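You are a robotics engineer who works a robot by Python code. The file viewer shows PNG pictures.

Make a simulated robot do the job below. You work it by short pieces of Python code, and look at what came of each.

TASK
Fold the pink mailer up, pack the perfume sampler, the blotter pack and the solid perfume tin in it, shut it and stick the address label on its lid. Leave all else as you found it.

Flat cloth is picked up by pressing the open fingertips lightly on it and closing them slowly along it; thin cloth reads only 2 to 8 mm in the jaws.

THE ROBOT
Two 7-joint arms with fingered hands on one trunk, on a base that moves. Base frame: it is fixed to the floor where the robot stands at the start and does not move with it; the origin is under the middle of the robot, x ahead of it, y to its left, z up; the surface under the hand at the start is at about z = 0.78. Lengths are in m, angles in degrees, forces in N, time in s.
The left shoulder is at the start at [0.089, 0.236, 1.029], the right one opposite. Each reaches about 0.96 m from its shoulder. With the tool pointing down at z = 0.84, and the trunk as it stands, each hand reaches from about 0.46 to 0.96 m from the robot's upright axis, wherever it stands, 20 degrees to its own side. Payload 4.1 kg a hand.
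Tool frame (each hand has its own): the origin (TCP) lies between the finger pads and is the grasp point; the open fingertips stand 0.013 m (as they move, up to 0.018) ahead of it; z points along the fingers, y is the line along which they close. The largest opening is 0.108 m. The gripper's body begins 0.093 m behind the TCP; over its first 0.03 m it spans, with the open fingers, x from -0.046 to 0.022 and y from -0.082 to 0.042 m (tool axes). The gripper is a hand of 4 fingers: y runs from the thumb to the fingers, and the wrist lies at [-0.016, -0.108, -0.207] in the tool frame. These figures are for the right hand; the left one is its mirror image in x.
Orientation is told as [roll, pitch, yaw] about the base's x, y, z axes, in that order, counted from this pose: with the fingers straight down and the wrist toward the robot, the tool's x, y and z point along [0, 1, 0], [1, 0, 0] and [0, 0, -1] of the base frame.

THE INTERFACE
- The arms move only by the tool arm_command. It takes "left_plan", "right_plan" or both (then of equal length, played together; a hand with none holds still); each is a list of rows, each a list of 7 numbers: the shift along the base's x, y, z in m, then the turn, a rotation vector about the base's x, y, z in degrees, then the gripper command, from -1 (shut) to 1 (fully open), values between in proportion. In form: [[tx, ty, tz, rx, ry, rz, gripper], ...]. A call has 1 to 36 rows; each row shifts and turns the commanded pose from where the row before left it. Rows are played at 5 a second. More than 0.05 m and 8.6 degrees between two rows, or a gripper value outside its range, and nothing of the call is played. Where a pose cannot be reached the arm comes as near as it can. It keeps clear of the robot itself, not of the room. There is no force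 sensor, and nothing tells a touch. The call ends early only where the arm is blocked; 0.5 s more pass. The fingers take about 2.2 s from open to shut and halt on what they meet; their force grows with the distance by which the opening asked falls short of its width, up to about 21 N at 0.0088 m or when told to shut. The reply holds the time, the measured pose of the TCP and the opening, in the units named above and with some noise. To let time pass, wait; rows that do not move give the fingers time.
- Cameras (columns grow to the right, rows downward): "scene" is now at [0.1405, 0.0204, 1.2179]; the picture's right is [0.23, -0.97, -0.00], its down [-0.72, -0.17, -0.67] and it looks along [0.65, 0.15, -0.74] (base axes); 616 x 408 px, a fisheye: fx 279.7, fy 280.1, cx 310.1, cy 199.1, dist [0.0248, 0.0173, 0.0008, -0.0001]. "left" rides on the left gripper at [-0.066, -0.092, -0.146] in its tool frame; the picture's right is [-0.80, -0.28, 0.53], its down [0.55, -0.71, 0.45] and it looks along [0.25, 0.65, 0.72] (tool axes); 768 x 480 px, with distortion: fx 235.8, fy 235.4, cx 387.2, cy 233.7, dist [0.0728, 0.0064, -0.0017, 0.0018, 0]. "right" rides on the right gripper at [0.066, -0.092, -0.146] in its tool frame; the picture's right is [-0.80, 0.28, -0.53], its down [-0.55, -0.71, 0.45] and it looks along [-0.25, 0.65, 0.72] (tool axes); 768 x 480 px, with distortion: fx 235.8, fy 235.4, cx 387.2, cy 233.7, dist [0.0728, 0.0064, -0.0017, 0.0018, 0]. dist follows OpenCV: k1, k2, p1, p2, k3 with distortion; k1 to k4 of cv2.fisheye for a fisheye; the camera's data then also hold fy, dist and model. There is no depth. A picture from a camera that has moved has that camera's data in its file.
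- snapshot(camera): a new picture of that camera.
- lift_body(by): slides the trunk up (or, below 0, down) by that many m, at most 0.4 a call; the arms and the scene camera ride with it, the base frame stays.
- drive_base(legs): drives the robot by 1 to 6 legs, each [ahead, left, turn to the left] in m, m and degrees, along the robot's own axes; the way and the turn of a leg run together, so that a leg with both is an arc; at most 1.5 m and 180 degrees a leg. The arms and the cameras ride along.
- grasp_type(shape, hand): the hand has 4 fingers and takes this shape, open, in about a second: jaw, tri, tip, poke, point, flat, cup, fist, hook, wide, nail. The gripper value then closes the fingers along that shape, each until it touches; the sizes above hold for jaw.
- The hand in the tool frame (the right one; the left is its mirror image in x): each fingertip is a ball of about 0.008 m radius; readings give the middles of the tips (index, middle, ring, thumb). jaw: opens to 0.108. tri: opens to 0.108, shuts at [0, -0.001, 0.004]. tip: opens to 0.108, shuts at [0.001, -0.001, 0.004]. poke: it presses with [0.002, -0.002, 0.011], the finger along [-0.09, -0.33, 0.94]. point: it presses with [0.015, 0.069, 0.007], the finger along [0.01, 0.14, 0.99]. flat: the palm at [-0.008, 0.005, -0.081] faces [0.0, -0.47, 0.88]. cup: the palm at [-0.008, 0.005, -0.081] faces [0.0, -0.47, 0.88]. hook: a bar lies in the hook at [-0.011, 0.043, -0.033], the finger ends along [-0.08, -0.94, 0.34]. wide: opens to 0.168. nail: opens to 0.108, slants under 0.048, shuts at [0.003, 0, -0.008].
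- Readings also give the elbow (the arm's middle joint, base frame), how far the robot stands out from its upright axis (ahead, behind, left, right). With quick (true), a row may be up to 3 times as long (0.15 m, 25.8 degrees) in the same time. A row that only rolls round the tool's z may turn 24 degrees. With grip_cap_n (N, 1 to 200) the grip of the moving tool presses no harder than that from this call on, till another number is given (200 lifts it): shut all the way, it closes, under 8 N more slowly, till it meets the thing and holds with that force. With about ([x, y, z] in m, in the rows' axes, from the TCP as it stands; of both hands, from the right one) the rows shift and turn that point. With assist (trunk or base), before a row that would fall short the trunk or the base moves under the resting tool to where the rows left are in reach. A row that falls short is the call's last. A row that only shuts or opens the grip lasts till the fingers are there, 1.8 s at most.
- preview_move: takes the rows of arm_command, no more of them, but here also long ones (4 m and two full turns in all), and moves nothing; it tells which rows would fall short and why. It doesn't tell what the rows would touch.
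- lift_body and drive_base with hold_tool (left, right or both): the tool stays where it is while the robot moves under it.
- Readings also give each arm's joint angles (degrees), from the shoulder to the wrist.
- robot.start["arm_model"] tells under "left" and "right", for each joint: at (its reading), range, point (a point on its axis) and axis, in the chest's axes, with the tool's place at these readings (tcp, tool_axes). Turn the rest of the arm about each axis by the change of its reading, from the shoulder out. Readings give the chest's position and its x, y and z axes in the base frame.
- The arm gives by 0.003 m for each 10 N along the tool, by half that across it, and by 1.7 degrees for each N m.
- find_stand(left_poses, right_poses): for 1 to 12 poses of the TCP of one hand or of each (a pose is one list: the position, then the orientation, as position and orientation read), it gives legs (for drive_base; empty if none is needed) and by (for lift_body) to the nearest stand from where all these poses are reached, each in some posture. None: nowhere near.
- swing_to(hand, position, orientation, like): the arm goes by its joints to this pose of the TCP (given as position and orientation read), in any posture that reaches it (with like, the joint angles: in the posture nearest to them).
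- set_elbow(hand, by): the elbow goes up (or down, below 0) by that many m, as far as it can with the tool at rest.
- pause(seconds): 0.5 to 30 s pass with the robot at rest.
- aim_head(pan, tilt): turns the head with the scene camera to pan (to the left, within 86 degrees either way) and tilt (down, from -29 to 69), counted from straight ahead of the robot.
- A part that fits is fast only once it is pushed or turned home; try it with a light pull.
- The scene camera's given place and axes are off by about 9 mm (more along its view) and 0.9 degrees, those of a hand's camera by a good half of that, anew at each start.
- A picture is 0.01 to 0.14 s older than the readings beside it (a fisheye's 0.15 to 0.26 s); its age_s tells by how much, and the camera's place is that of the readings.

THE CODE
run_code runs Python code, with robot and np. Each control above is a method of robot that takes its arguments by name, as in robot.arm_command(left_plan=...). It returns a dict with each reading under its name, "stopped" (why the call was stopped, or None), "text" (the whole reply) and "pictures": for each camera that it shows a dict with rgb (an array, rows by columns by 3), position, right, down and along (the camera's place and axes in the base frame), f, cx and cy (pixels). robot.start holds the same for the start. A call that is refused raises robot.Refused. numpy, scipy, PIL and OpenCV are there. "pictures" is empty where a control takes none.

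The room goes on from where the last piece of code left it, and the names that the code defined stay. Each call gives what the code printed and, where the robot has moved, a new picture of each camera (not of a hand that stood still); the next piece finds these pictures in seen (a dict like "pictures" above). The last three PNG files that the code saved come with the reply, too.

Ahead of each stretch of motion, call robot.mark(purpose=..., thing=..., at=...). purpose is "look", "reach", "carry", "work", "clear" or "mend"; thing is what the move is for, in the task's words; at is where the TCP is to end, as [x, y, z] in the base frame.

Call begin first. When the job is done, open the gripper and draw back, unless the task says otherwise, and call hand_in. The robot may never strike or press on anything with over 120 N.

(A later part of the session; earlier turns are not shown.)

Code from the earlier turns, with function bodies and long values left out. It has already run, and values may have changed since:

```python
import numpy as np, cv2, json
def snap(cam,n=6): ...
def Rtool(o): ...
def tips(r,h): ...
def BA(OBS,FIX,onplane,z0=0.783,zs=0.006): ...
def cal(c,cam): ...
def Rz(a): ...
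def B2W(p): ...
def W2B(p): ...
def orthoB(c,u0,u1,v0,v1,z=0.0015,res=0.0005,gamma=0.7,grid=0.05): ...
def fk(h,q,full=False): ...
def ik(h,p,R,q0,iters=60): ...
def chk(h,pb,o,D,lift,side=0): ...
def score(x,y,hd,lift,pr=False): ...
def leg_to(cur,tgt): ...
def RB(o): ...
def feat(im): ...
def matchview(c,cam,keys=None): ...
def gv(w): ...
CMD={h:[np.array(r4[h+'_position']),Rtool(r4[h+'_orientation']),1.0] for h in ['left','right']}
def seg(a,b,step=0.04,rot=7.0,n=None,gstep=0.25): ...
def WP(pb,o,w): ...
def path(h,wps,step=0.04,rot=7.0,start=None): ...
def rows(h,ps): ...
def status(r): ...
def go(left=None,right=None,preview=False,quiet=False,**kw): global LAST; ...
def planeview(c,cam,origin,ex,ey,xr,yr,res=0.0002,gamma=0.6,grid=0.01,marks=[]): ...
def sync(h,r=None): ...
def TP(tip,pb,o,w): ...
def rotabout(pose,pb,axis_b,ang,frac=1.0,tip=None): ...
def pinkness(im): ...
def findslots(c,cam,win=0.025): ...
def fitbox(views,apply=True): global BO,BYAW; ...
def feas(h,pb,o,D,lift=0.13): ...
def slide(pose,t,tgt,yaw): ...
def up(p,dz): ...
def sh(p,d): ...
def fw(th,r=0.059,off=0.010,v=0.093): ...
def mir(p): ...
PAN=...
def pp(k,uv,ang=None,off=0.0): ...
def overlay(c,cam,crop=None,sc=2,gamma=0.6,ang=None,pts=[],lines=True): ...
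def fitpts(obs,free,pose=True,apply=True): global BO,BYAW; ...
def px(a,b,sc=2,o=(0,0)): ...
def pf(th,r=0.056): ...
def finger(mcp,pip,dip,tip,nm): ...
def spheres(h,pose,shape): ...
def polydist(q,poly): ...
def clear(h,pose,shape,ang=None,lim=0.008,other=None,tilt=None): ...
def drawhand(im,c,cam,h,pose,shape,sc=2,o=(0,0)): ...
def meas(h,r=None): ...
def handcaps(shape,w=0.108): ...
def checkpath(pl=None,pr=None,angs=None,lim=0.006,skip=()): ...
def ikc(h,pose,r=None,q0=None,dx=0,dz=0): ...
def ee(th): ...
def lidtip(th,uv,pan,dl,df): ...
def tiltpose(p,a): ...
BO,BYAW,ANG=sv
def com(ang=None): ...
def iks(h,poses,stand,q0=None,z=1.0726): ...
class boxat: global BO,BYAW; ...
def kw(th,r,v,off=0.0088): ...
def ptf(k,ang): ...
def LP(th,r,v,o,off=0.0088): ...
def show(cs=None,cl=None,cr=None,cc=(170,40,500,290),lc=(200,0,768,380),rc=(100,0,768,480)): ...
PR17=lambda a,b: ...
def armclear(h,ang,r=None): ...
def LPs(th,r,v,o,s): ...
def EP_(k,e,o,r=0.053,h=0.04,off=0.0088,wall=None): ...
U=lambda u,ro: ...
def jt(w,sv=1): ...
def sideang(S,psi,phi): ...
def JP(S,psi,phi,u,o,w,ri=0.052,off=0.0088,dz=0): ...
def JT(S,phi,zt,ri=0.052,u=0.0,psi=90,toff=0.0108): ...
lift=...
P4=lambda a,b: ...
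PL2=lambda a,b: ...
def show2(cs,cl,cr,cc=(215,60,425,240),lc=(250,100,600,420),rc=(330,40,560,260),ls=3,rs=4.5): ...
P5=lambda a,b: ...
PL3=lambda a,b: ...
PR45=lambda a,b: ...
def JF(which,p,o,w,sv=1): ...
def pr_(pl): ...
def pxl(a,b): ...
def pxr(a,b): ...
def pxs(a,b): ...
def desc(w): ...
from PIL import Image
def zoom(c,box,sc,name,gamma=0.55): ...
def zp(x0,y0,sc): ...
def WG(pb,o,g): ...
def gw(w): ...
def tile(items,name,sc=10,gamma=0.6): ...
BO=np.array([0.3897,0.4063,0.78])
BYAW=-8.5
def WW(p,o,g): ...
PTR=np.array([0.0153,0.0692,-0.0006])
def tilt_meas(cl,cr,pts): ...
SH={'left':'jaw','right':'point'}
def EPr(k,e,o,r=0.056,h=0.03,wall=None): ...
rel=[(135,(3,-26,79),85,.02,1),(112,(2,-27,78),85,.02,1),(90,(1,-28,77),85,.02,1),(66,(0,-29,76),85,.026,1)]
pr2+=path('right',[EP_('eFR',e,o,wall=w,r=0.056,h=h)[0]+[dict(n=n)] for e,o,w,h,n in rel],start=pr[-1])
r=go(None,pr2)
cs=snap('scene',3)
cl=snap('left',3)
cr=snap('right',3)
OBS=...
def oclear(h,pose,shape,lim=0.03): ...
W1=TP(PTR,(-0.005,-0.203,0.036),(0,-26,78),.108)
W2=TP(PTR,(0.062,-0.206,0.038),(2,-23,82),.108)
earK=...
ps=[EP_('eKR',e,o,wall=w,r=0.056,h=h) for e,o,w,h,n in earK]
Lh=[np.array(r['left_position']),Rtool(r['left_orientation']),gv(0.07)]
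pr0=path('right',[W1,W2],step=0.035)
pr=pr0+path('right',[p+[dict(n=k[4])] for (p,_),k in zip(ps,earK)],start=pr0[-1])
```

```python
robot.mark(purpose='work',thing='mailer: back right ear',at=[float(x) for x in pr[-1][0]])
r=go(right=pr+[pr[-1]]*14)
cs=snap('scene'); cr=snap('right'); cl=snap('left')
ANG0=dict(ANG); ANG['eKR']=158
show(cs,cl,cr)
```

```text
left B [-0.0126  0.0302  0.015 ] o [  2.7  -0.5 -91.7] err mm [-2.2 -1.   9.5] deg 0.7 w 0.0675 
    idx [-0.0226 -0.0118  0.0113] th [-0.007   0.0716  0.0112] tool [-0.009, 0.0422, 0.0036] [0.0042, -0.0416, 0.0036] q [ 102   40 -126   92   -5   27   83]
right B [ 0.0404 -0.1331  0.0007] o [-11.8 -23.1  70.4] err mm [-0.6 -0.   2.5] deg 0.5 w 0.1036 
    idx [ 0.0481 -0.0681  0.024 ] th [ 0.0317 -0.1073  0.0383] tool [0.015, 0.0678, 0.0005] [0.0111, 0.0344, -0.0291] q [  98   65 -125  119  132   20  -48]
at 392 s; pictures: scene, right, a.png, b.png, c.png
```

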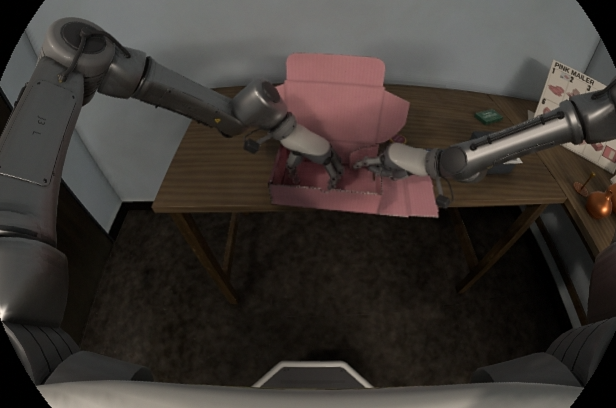

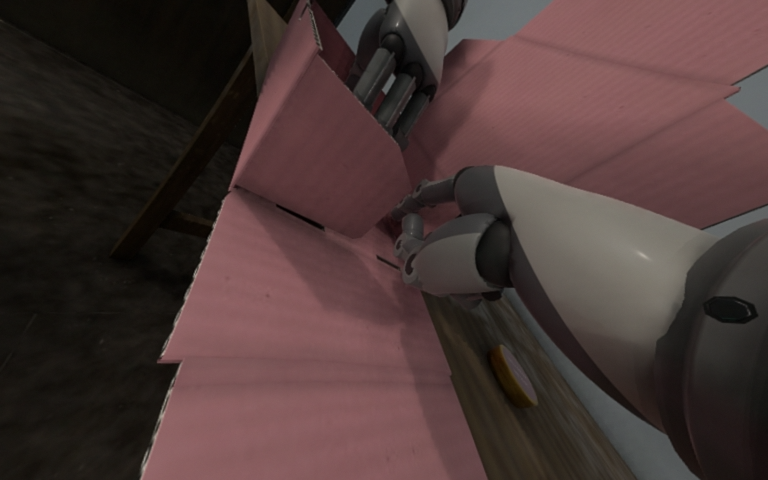

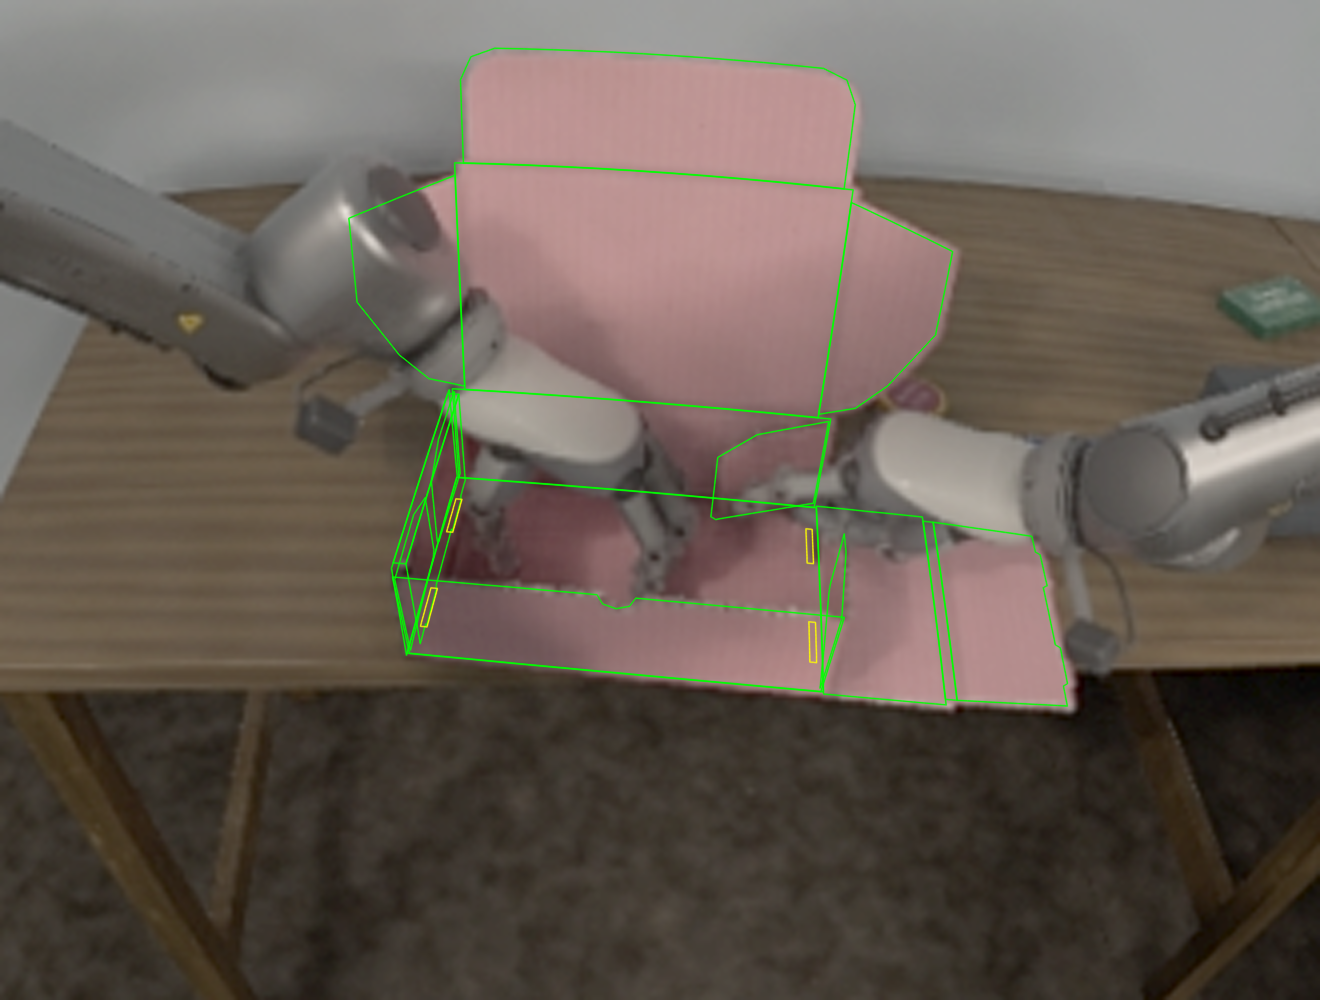

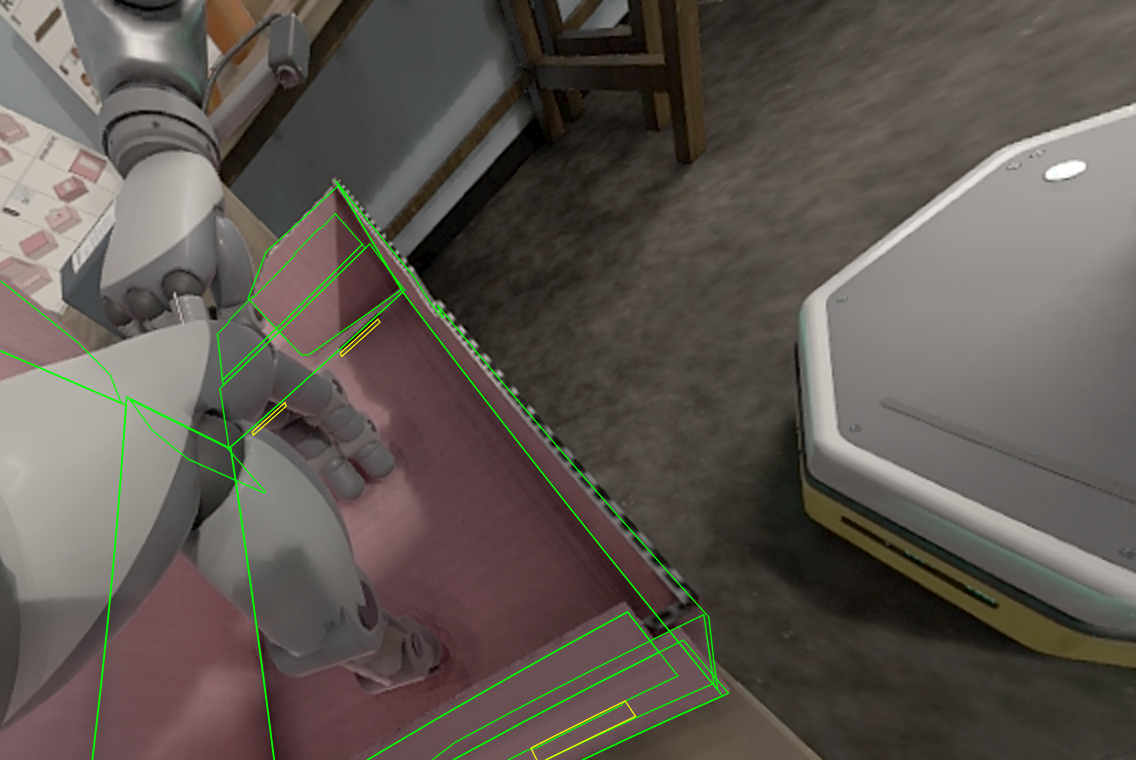

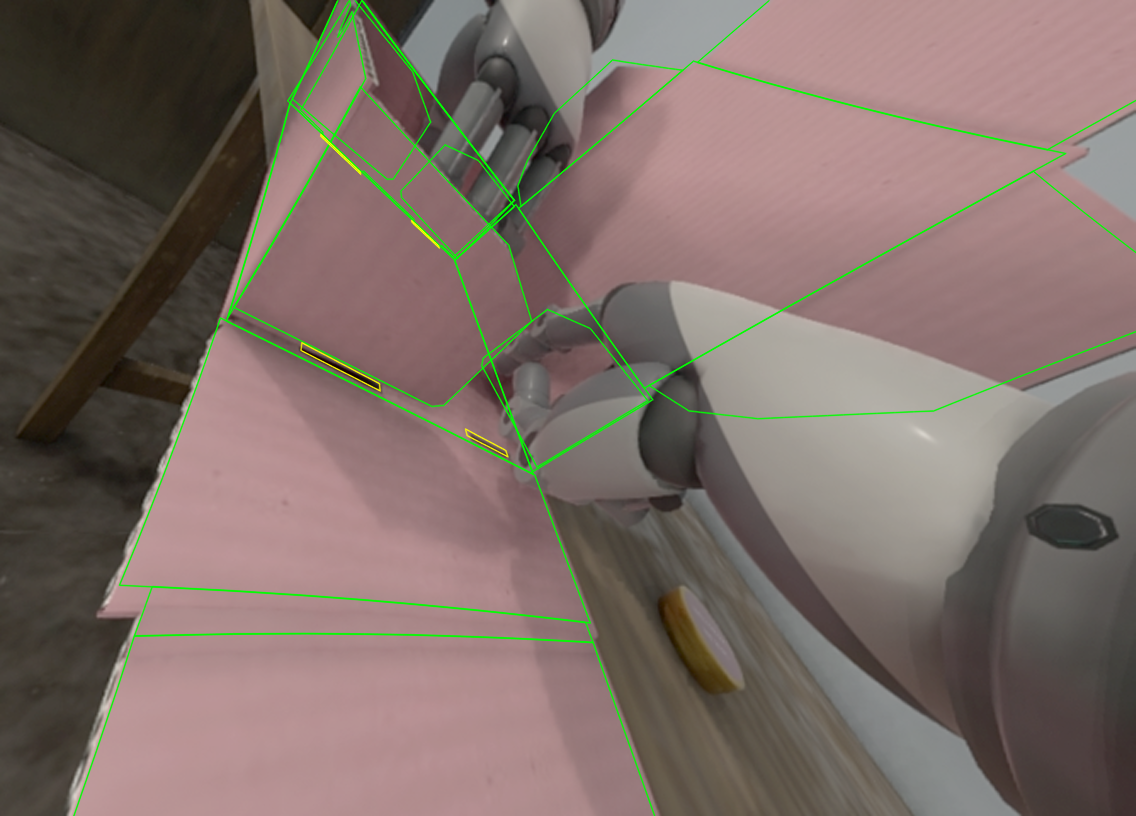

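```python
ANG.update(eKR=88,eFR=85)
rel=[EP_('eKR',e,o,wall=86,r=0.056,h=0.02) for e,o in [(135,(-9,-25,71)),(112,(-6,-27,72)),(92,(-3,-28,73)),(68,(0,-29,74))]]
for p,an in rel: print(desc(p),clear('right',p,'point',an,0.008,other=('left',CMD['left'],'jaw')),oclear('right',p,'point'))
PJR=[JP('R',*k) for k in lift]
for k,(p,an),s in zip(lift,PJR,iks('right',[p for p,_ in PJR],(-0.2106,0.4425,-0.8))):
    print(k[:2],s,clear('right',p,'jaw',an,0.008,other=('left',CMD['left'],'jaw')),oclear('right',p,'jaw'))
print(B2W(np.array([[-0.071,-0.2675,0],[-0.078,-0.1915,0],[-0.0765,-0.1195,0],[-0.0765,0.1195,0]])))
```

```text
(array([ 0.0257, -0.1473, -0.003 ]), array([ -9. , -25. ,  62.9]), 0.108) {'eKR:i3': 0, 'eKR:i2': 8} {}
(array([ 0.0179, -0.1667, -0.0052]), array([ -6. , -27. ,  63.9]), 0.108) {'eKR:i3': 0, 'eKR:i2': 7} {}
(array([ 0.0183, -0.1856, -0.0069]), array([ -3. , -28. ,  64.9]), 0.108) {'eKR:i3': 0, 'eKR:i2': 6} {}
(array([ 0.0272, -0.2071, -0.0091]), array([ -0. , -29. ,  65.9]), 0.108) {'eKR:i3': 0, 'eKR:i2': 4} {}
(0, 0) (array([ 31,  75, -92,  91,  40,  78,  13]), np.float64(0.0), 37, array([-0.02, -0.15,  0.98])) {} {}
(0, 0) (array([ 24,  72, -80,  95,  35,  68,  15]), np.float64(0.0), 46, array([-0.04, -0.15,  0.95])) {'iR:m2': 2, 'iR:r2': 4, 'iR:r3': 5, 'iR:m3': 6, 'iR:m1': 8} {}
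(15, 0) (array([ 21,  76, -72, 101,  34,  63,  19]), np.float64(0.0), 42, array([-0.05, -0.16,  0.97])) {'iR:m2': -4, 'iR:i2': -4, 'iR:i3': -3, 'iR:m3': -2, 'iR:r2': -2, 'iR:r3': -1, 'iR:i1': 8} {}
(35, 0) (array([ 22,  80, -67, 107,  32,  56,  24]), np.float64(0.0), 36, array([-0.05, -0.17,  1.  ])) {'iR:i3': -3, 'iR:i2': -3, 'iR:m3': 0, 'iR:m2': 0, 'iR:r3': 4, 'iR:r2': 5} {}
(55, 0) (array([ 28,  82, -66, 110,  25,  49,  36]), np.float64(0.0), 34, array([-0.04, -0.17,  1.02])) {'iR:i3': -3, 'iR:m3': 0, 'iR:i2': 1, 'iR:m2': 4, 'iR:r3': 5} {}
(72, 0) (array([ 37,  78, -67, 105,  16,  49,  48]), np.float64(0.0), 39, array([ 0.  , -0.15,  1.02])) {'iR:i3': -1, 'iR:m3': 0, 'iR:r3': 4, 'iR:i2': 5, 'iR:m2': 7} {}
(88, 0) (array([ 43,  73, -68, 100,  10,  49,  56]), np.float64(0.0), 44, array([ 0.04, -0.14,  1.01])) {'iR:i3': 0, 'iR:m3': 0, 'iR:r3': 4} {}
(93, 22) (array([ 44,  69, -68, 100,   8,  46,  58]), np.float64(0.0), 44, array([ 0.06, -0.12,  0.99])) {'iR:i3': 0, 'iR:m3': 0, 'iR:r3': 4} {}
[[0.2775 0.1456 0.78  ]
 [0.2813 0.2218 0.78  ]
 [0.293  0.2929 0.78  ]
 [0.3267 0.5295 0.78  ]]
at 392 s; pictures: none, as the robot has not moved
```

```python
J0=[PJR[0][0][0],PJR[0][0][1],1.0]; J0=sh(J0,(-0.006,-0.002,-0.004))
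PTRv=np.array(PTR)
X1=TP(PTRv,(-0.03,-0.25,0.04),(0,-35,74),.108); X2=TP(PTRv,(-0.085,-0.305,0.025),(0,-46,72),.108)
pr=path('right',[p for p,_ in rel],step=0.025)+path('right',[X1,X2,J0],start=rel[-1][0])
print(len(pr))
checkpath(None,pr[4:],lim=0.008,skip=('base:i3','base:t2','TABLE:i3','TABLE:t2','base:i2','TABLE:i2'))
print([oclear('right',p,'point') for p in pr]); print(clear('right',J0,'jaw',None,0.015))
go(None,pr,preview=True);
```

```text
13
0 L {'base:m3': -8, 'TABLE:m3': -6, 'base:r3': -3, 'TABLE:r3': -1, 'base:m2': 6, 'TABLE:m2': 7} R {}
1 L {'base:m3': -8, 'TABLE:m3': -6, 'base:r3': -3, 'TABLE:r3': -1, 'base:m2': 6, 'TABLE:m2': 7} R {}
2 L {'base:m3': -8, 'TABLE:m3': -6, 'base:r3': -3, 'TABLE:r3': -1, 'base:m2': 6, 'TABLE:m2': 7} R {}
3 L {'base:m3': -8, 'TABLE:m3': -6, 'base:r3': -3, 'TABLE:r3': -1, 'base:m2': 6, 'TABLE:m2': 7} R {}
4 L {'base:m3': -8, 'TABLE:m3': -6, 'base:r3': -3, 'TABLE:r3': -1, 'base:m2': 6, 'TABLE:m2': 7} R {}
5 L {'base:m3': -8, 'TABLE:m3': -6, 'base:r3': -3, 'TABLE:r3': -1, 'base:m2': 6, 'TABLE:m2': 7} R {}
6 L {'base:m3': -8, 'TABLE:m3': -6, 'base:r3': -3, 'TABLE:r3': -1, 'base:m2': 6, 'TABLE:m2': 7} R {}
7 L {'base:m3': -8, 'TABLE:m3': -6, 'base:r3': -3, 'TABLE:r3': -1, 'base:m2': 6, 'TABLE:m2': 7} R {}
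8 L {'base:m3': -8, 'TABLE:m3': -6, 'base:r3': -3, 'TABLE:r3': -1, 'base:m2': 6, 'TABLE:m2': 7} R {}
[{}, {}, {}, {}, {}, {}, {}, {}, {}, {}, {}, {}, {}]
{'iR:i3': 15}
13 rows; every row is in reach
right fingertips at the last pose, as now bent (base frame): [[0.254, 0.132, 0.78], [0.24, 0.045, 0.733], [0.252, 0.032, 0.732], [0.24, 0.095, 0.761]]
at 392 s; pictures: scene
```

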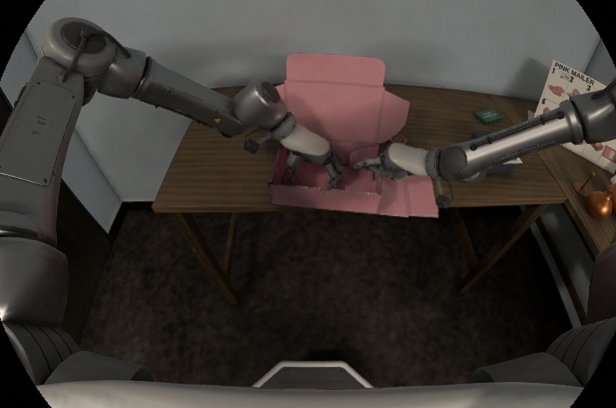

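```python
robot.mark(purpose='reach',thing='pink mailer right side wall',at=J0[0].tolist())
r=go(None,pr)
r=robot.grasp_type(shape='jaw',hand='right'); LAST=r; SH['right']='jaw'; status(r); print(r['right_fingertips'],r['right_elbow'])
cs=snap('scene',3); cr=snap('right',3); cl=snap('left',3)
show(cs,cl,cr,cc=(220,40,550,290),rc=(0,0,668,480))
```

```text
left B [-0.0125  0.03    0.015 ] o [  2.7  -0.5 -91.7] err mm [-2.1 -1.2  9.5] deg 0.7 w 0.0674 
    idx [-0.0226 -0.012   0.0113] th [-0.007   0.0714  0.0112] tool [-0.009, 0.0422, 0.0036] [0.0042, -0.0416, 0.0036] q [ 102   40 -126   92   -5   27   83]
right B [-0.0847 -0.3128 -0.0605] o [  0.5 -68.1  71.4] err mm [ 0.2 -0.8  2.7] deg 0.2 w 0.1036 
    idx [-0.0907 -0.2837  0.0023] th [-0.0995 -0.3228 -0.0177] tool [0.015, 0.0678, 0.0005] [0.0111, 0.0344, -0.0291] q [  45   74 -114   92   48   85    6]
left B [-0.0125  0.03    0.015 ] o [  2.7  -0.5 -91.7] err mm [-2.1 -1.2  9.5] deg 0.7 w 0.0675 
    idx [-0.0226 -0.012   0.0113] th [-0.007   0.0714  0.0112] tool [-0.009, 0.0422, 0.0036] [0.0042, -0.0416, 0.0036] q [ 102   40 -126   92   -5   27   83]
right B [-0.0871 -0.3122 -0.0615] o [  0.4 -67.9  71.4] err mm [-2.2 -0.2  1.7] deg 0.3 w 0.1016 
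    idx [-0.0873 -0.2853 -0.0063] th [-0.085  -0.3304 -0.1139] tool [0.0088, 0.0607, 0.0028] [-0.0078, -0.0548, 0.0043] q [  45   74 -114   92   48   85    6]
[[0.0088, 0.0607, 0.0028], [-0.0093, 0.0571, 0.004], [-0.0282, 0.0516, 0.0025], [-0.0078, -0.0548, 0.0043]] [0.0202, -0.1404, 1.0072]
at 396 s; pictures: scene, right, a.png, b.png, c.png
```

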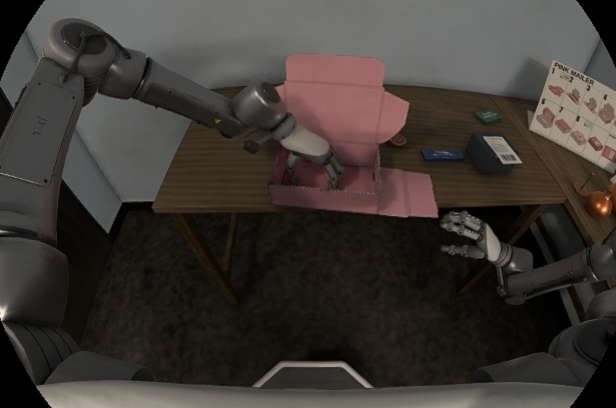

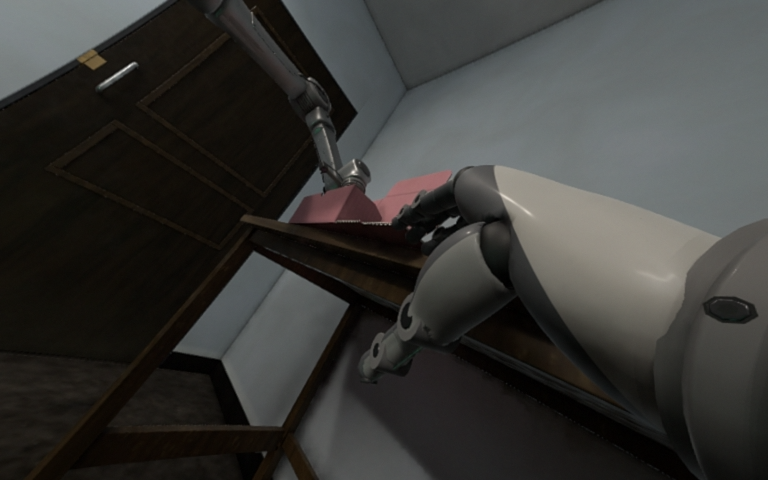

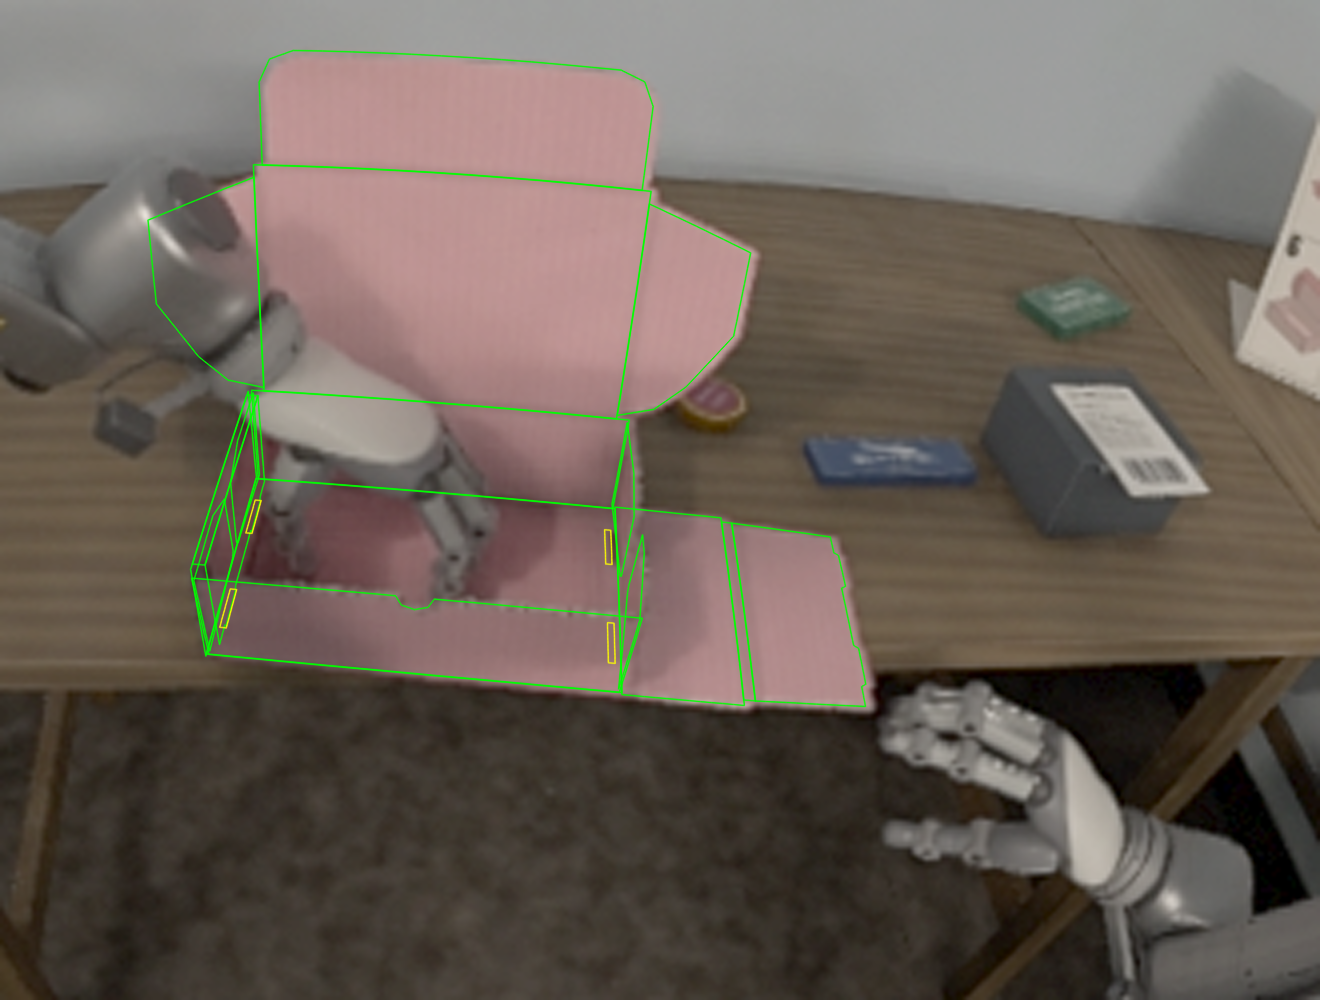

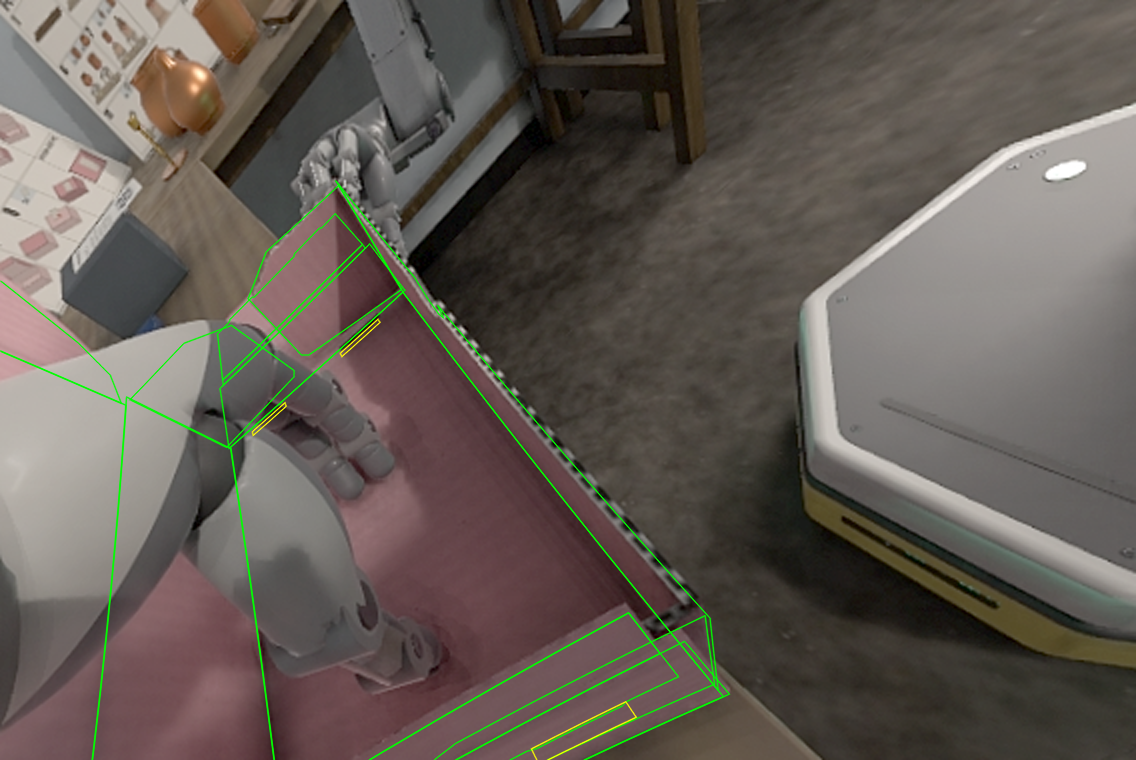

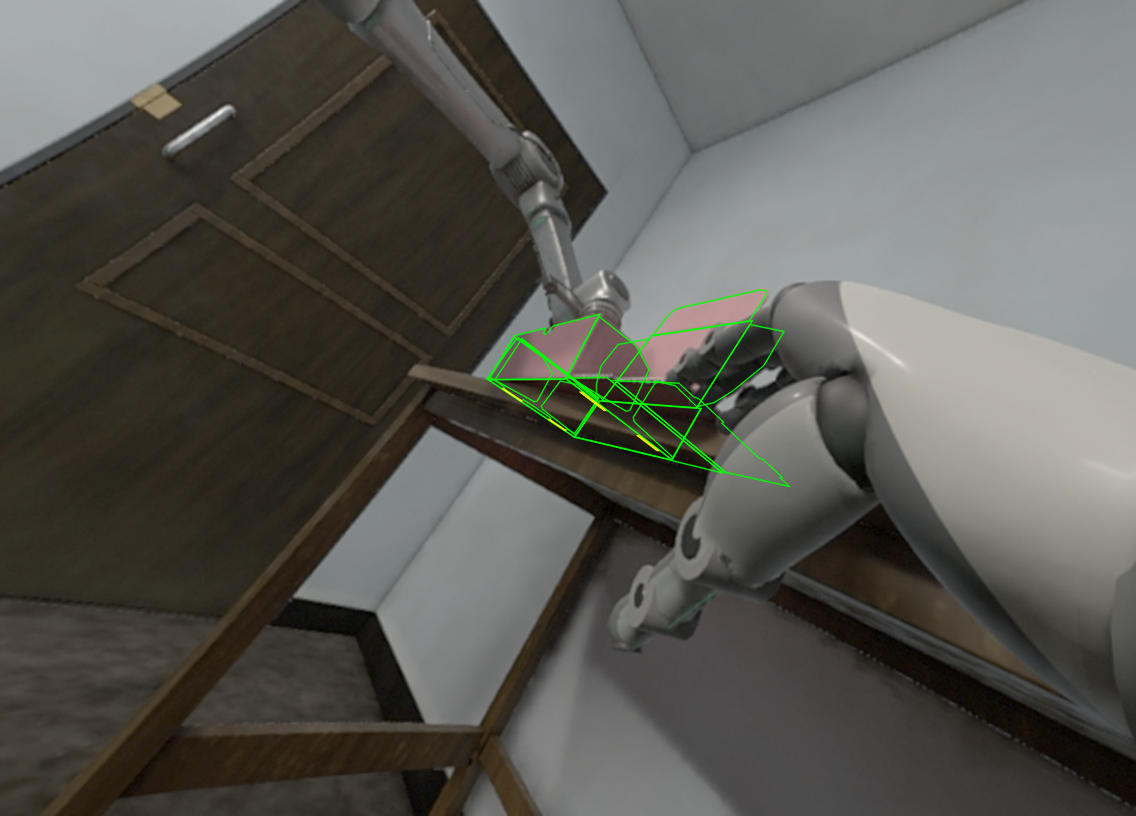

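```python
Image.fromarray(overlay(cr,'right',crop=(270,150,490,290),sc=6,gamma=0.5)).save('a.png')
zoom(cr,(270,150,490,290),6,'b.png')
Image.fromarray(overlay(cs,'scene',crop=(340,120,480,250),sc=8,gamma=0.6)).save('c.png')
print(W2B(tips(r,'right')))
```

```text
[[-0.0873 -0.2853 -0.0063]
 [-0.0702 -0.2912 -0.0101]
 [-0.0534 -0.3004 -0.0147]
 [-0.085  -0.3304 -0.1139]]
at 396 s; pictures: a.png, b.png, c.png
```

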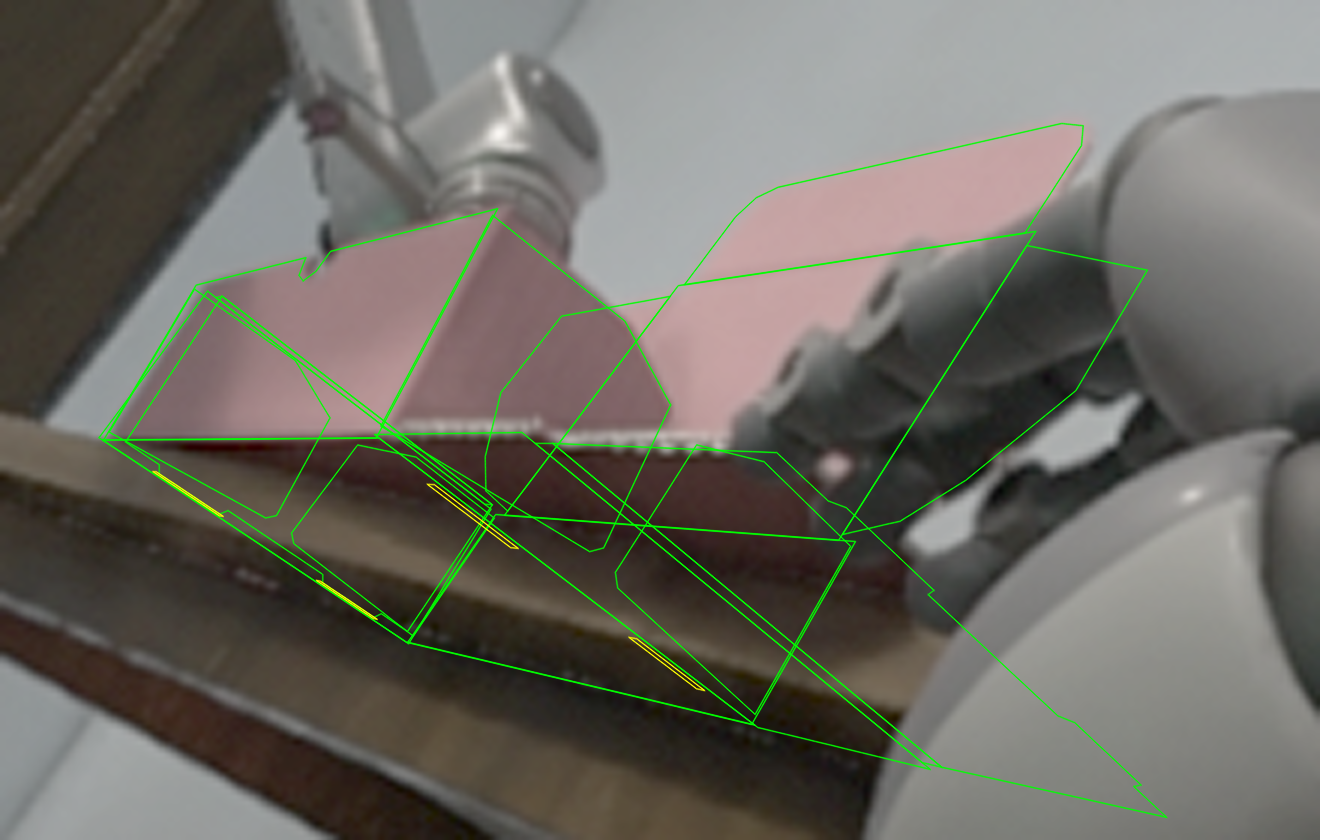

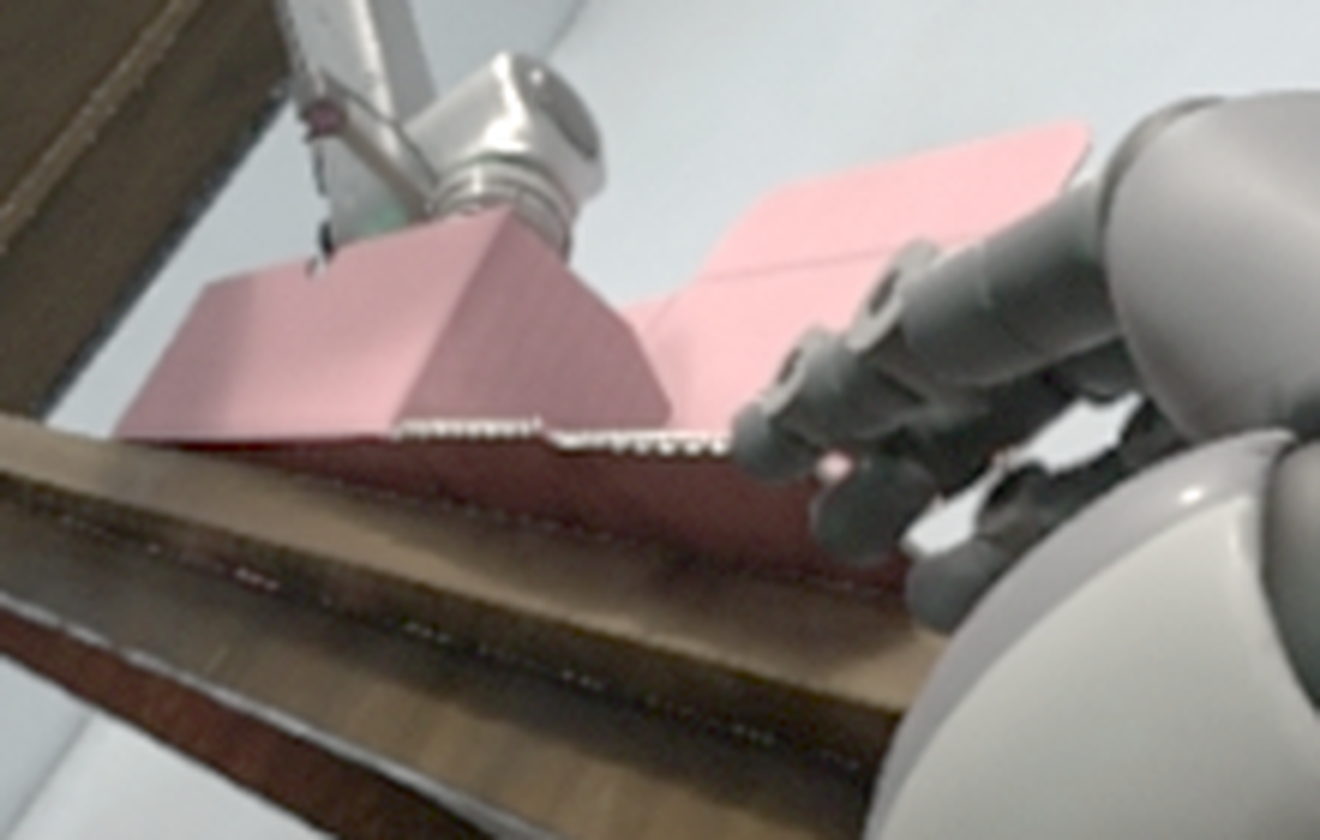

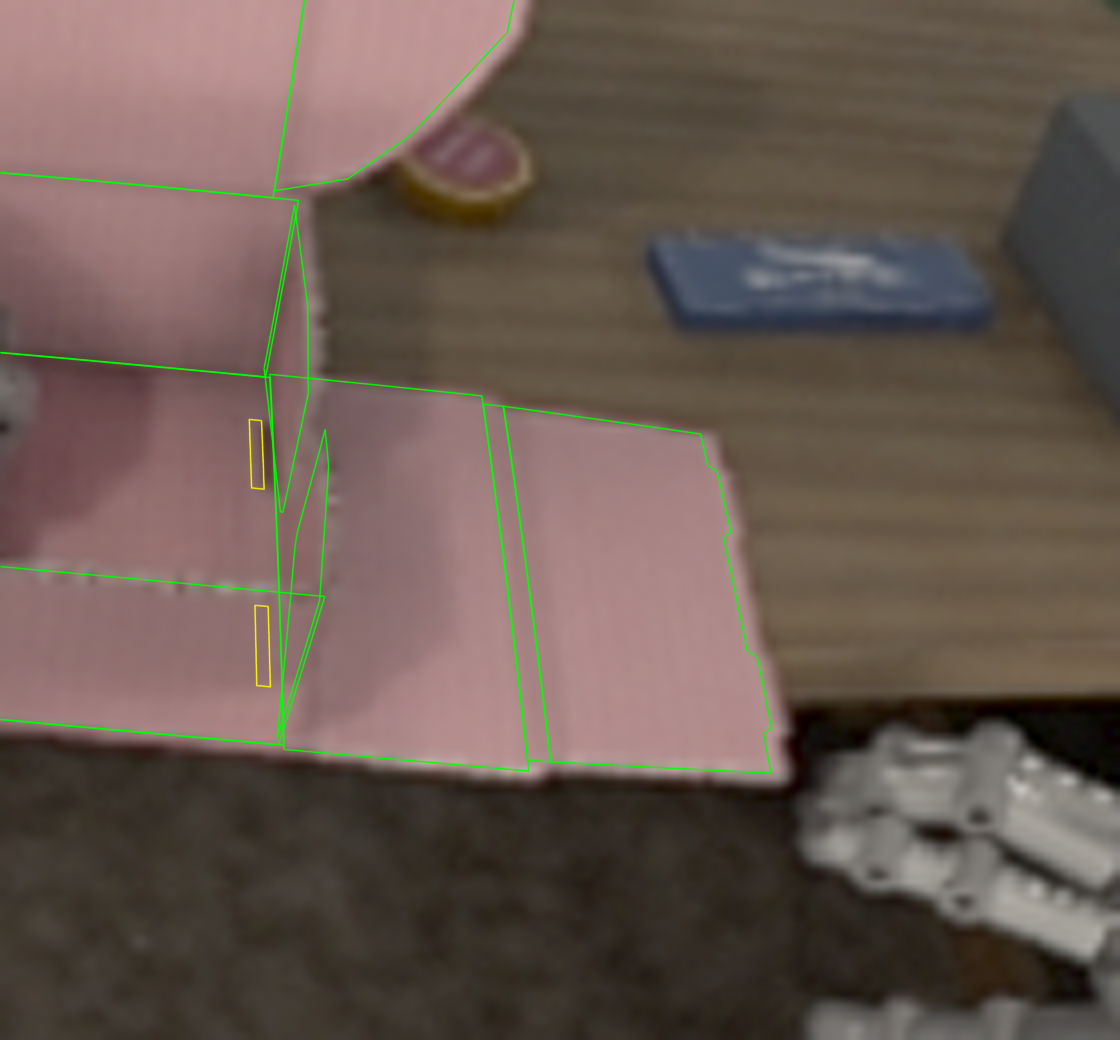

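```python
for k in PAN: print(k,PAN[k][0],np.round(PAN[k][3],4).tolist())
R6=zp(270,150,6); S8=zp(340,120,8)
obs=[(cr,'right','F',(-0.1475,-0.117),R6(508,207)),(cr,'right','F',(-0.1475,0.117),R6(208,284)),(cr,'right','F',(-0.0765,0.117),R6(116,438)),(cr,'right','oR',(-0.078,-0.1915),R6(541,423)),
(cs,'scene','iR',(-0.071,-0.2675),S8(787,777)),(cs,'scene','iR',(0.071,-0.2675),S8(713,435)),(cs,'scene','oR',(-0.078,-0.1915),S8(543,777))]
fitpts(obs,['F'],apply=False)
```

```text
base None [[-0.0765, -0.1195], [0.0765, -0.1195], [0.0765, 0.1195], [-0.0765, 0.1195]]
F base [[-0.0765, -0.118], [-0.0765, 0.118], [-0.1475, 0.118], [-0.1475, 0.01], [-0.14, 0.007], [-0.137, 0.0], [-0.14, -0.007], [-0.1475, -0.01], [-0.1475, -0.118]]
K base [[0.0765, -0.118], [0.0765, 0.118], [0.1475, 0.118], [0.1475, -0.118]]
lid K [[0.1475, -0.11], [0.1475, 0.11], [0.2965, 0.11], [0.2965, -0.11]]
T lid [[0.2965, -0.105], [0.2965, 0.105], [0.345, 0.105], [0.358, 0.099], [0.363, 0.086], [0.363, -0.086], [0.358, -0.099], [0.345, -0.105]]
eFL F [[-0.08, 0.117], [-0.08, 0.186], [-0.083, 0.1895], [-0.13, 0.1895], [-0.143, 0.165], [-0.1455, 0.117]]
eKL K [[0.08, 0.117], [0.08, 0.186], [0.083, 0.1895], [0.13, 0.1895], [0.143, 0.165], [0.1455, 0.117]]
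oL base [[-0.078, 0.1195], [-0.078, 0.1915], [0.078, 0.1915], [0.078, 0.1195]]
sL oL [[-0.074, 0.1915], [-0.074, 0.1985], [0.074, 0.1985], [0.074, 0.1915]]
iL sL [[-0.074, 0.1985], [-0.071, 0.2675], [-0.056, 0.2675], [-0.054, 0.2705], [-0.026, 0.2705], [-0.024, 0.2675], [0.024, 0.2675], [0.026, 0.2705], [0.054, 0.2705], [0.056, 0.2675], [0.071, 0.2675], [0.074, 0.1985]]
fL lid [[0.15, 0.11], [0.157, 0.132], [0.175, 0.149], [0.213, 0.1715], [0.267, 0.1715], [0.289, 0.11]]
eFR F [[-0.08, -0.117], [-0.08, -0.186], [-0.083, -0.1895], [-0.13, -0.1895], [-0.143, -0.165], [-0.1455, -0.117]]
eKR K [[0.08, -0.117], [0.08, -0.186], [0.083, -0.1895], [0.13, -0.1895], [0.143, -0.165], [0.1455, -0.117]]
oR base [[-0.078, -0.1195], [-0.078, -0.1915], [0.078, -0.1915], [0.078, -0.1195]]
sR oR [[-0.074, -0.1915], [-0.074, -0.1985], [0.074, -0.1985], [0.074, -0.1915]]
iR sR [[-0.074, -0.1985], [-0.071, -0.2675], [-0.056, -0.2675], [-0.054, -0.2705], [-0.026, -0.2705], [-0.024, -0.2675], [0.024, -0.2675], [0.026, -0.2705], [0.054, -0.2705], [0.056, -0.2675], [0.071, -0.2675], [0.074, -0.1985]]
fR lid [[0.15, -0.11], [0.157, -0.132], [0.175, -0.149], [0.213, -0.1715], [0.267, -0.1715], [0.289, -0.11]]
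shift mm [-0.2 -6.2] turn -0.3 {'F': np.float64(85.2)} res [ 0.   0.1 -0.4  0.4 -0.7  0.6 -1.   1.3  0.3 -0.1  0.7  0.3  0.6 -0.5]
at 396 s; pictures: none, as the robot has not moved
```

```python
Image.fromarray(overlay(cl,'left',crop=(320,60,600,400),sc=3.5,gamma=0.55)).save('a.png')
zoom(cl,(320,60,600,400),3.5,'b.png')
```

```text
at 396 s; pictures: a.png, b.png
```

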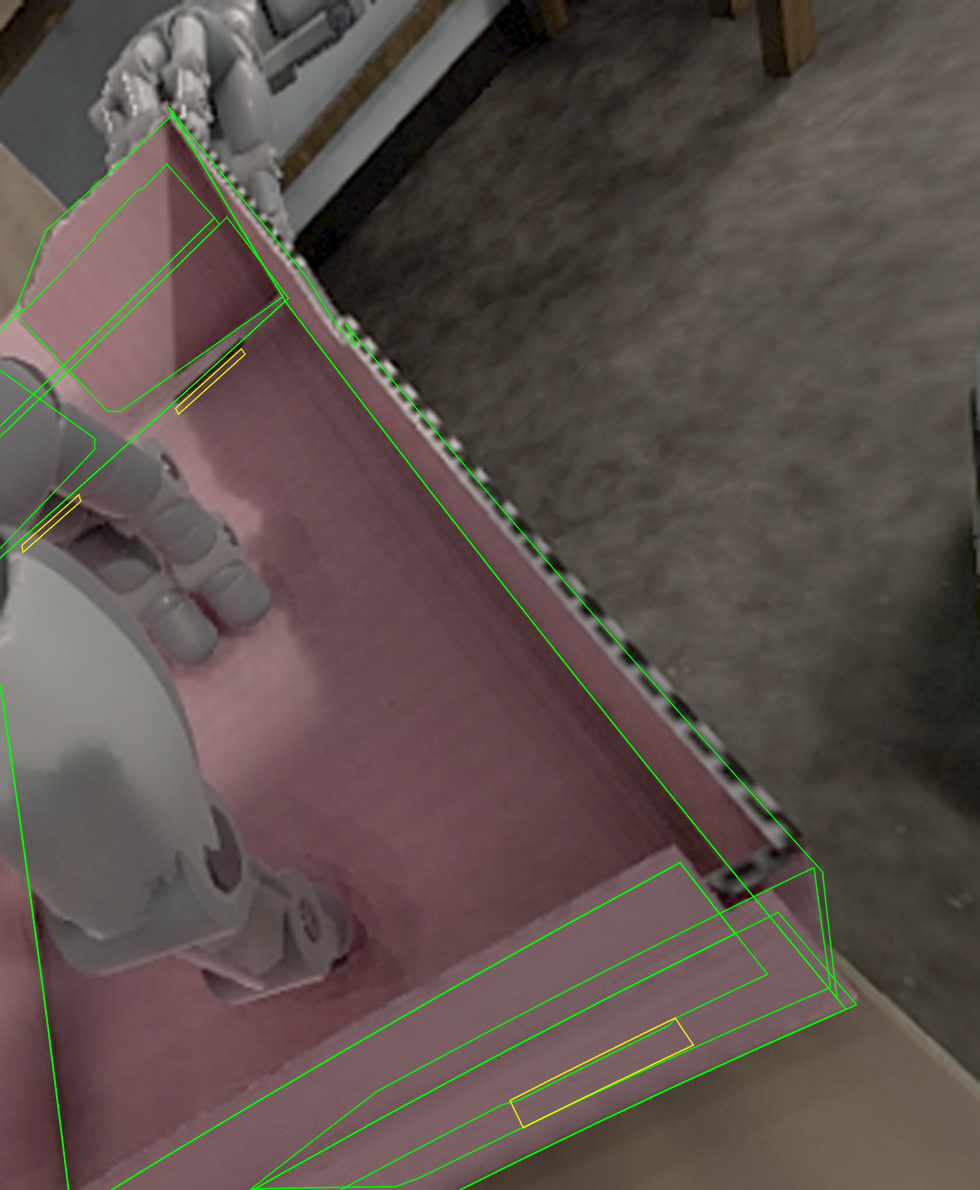

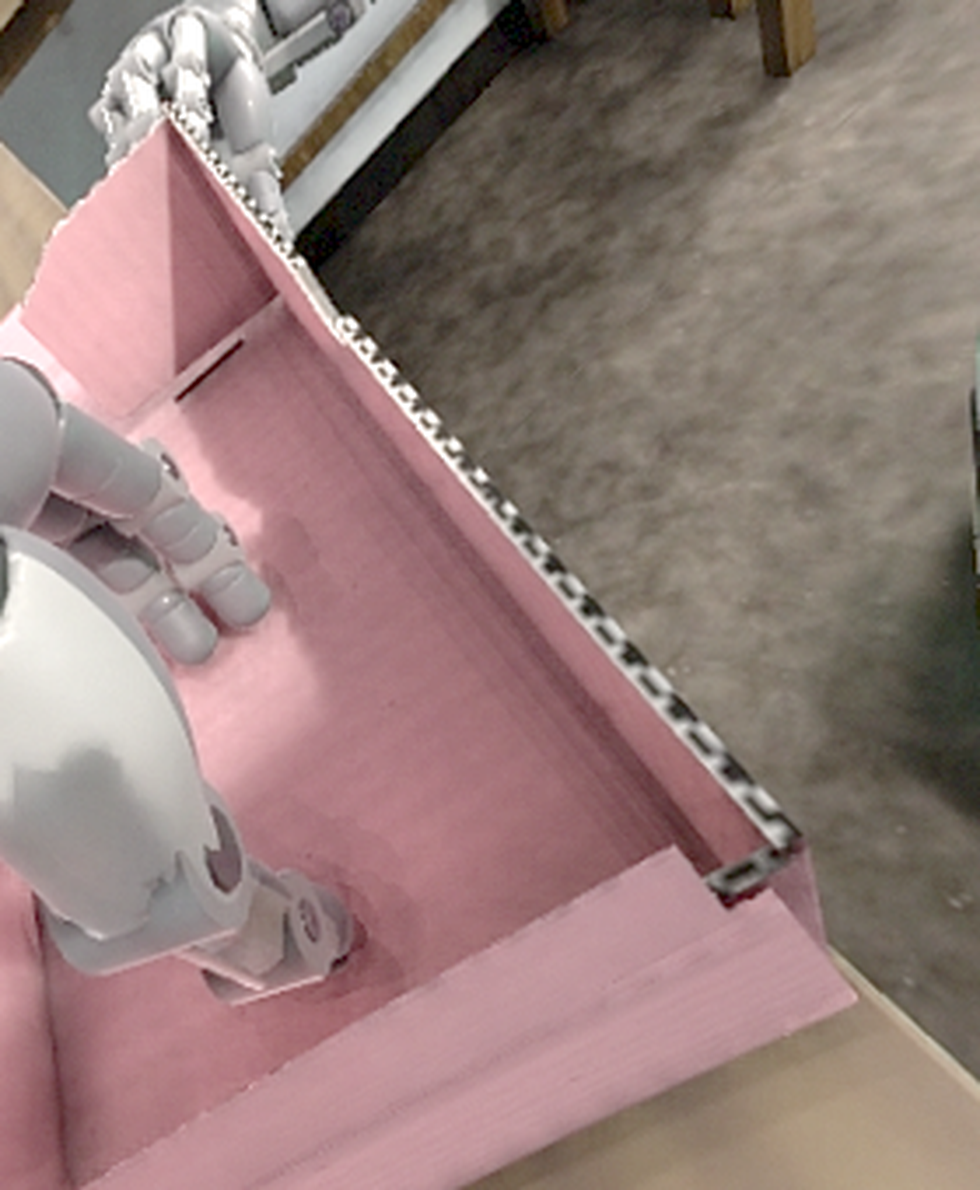

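```python
L35=zp(320,60,3.5)
obs2=obs+[(cl,'left','F',(-0.1475,-0.118),L35(168,103)),(cl,'left','base',(-0.04,-0.114),L35(209,370)),(cl,'left','iL',(-0.071,0.2675),L35(674,846)),(cl,'left','F',(-0.1475,0.118),L35(797,842))]
fitpts(obs2,['F'],apply=True); print(BO,BYAW)
PJR=[JP('R',*k) for k in lift]
Ja=sh(PJR[0][0],(-0.003,0,-0.004))
print(W2B(tips(r,'right')), desc(Ja), desc(PJR[1][0]))
for k,(p,an) in zip(lift,PJR): print(k[:2],clear('right',p,'jaw',an,0.012),oclear('right',p,'jaw'))
```

```text
shift mm [ 0.2 -8.6] turn -0.5 {'F': np.float64(81.7)} res [ -1.3  -1.6  -1.3  -0.4  -0.    0.9  -0.2   1.3   1.1   0.1   1.6   0.4   1.4  -0.4   0.7  -3.8  -2.    0.2  11.3  24.3  -8.3 -14.1]
[0.3858 0.3918 0.78  ] -8.643903413388042
[[-0.0862 -0.2777 -0.0063]
 [-0.069  -0.2834 -0.0101]
 [-0.0521 -0.2924 -0.0147]
 [-0.0834 -0.3227 -0.1139]] (array([-0.0819, -0.31  , -0.0632]), array([ -0. , -68. ,  63.4]), 0.075) (array([-0.0779, -0.265 , -0.0592]), array([ -0. , -68. ,  63.4]), 0.075)
(0, 0) {} {}
(0, 0) {'iR:m2': 2, 'iR:r2': 4, 'iR:r3': 5, 'iR:m3': 6, 'iR:m1': 8, 'iR:i3': 10, 'iR:i2': 10, 'TABLE:r3': 12} {}
(15, 0) {'iR:m2': -4, 'iR:i2': -4, 'iR:i3': -3, 'iR:m3': -2, 'iR:r2': -2, 'iR:r3': -1, 'iR:i1': 8, 'iR:m1': 9} {}
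(35, 0) {'iR:i3': -3, 'iR:i2': -3, 'iR:m3': 0, 'iR:m2': 0, 'iR:r3': 4, 'iR:r2': 5, 'iR:i1': 9} {}
(55, 0) {'iR:i3': -3, 'iR:m3': 0, 'iR:i2': 1, 'iR:m2': 4, 'iR:r3': 5, 'iR:r2': 9} {}
(72, 0) {'iR:i3': -1, 'iR:m3': 0, 'iR:r3': 4, 'iR:i2': 5, 'iR:m2': 7, 'iR:r2': 11} {}
(88, 0) {'iR:i3': 0, 'iR:m3': 0, 'iR:r3': 4, 'iR:i2': 9, 'iR:m2': 10} {}
(93, 22) {'iR:i3': 0, 'iR:m3': 0, 'iR:r3': 4} {}
at 396 s; pictures: none, as the robot has not moved
```

```python
obs2=obs+[(cl,'left','F',(-0.1475,-0.118),L35(168,103)),(cl,'left','base',(-0.04,-0.114),L35(209,370)),(cl,'left','F',(-0.1475,0.118),L35(797,842))]
fitpts(obs2,['F'],apply=True); print(BO,BYAW)
Image.fromarray(overlay(cl,'left',crop=(320,60,600,400),sc=3.5,gamma=0.55)).save('a.png')
Image.fromarray(overlay(cr,'right',crop=(270,150,490,290),sc=6,gamma=0.5)).save('b.png')
```

```text
shift mm [-0.9  5.4] turn 0.4 {'F': np.float64(84.7)} res [-1.4 -0.2 -1.5 -0.  -1.6  0.3 -2.4  1.2 -0.8 -0.1 -0.4  0.2 -0.5 -0.5 -0.5 -0.5 -0.4  1.7 -0.6 -0.5]
[0.3848 0.3972 0.78  ] -8.237763701987307
at 396 s; pictures: a.png, b.png
```

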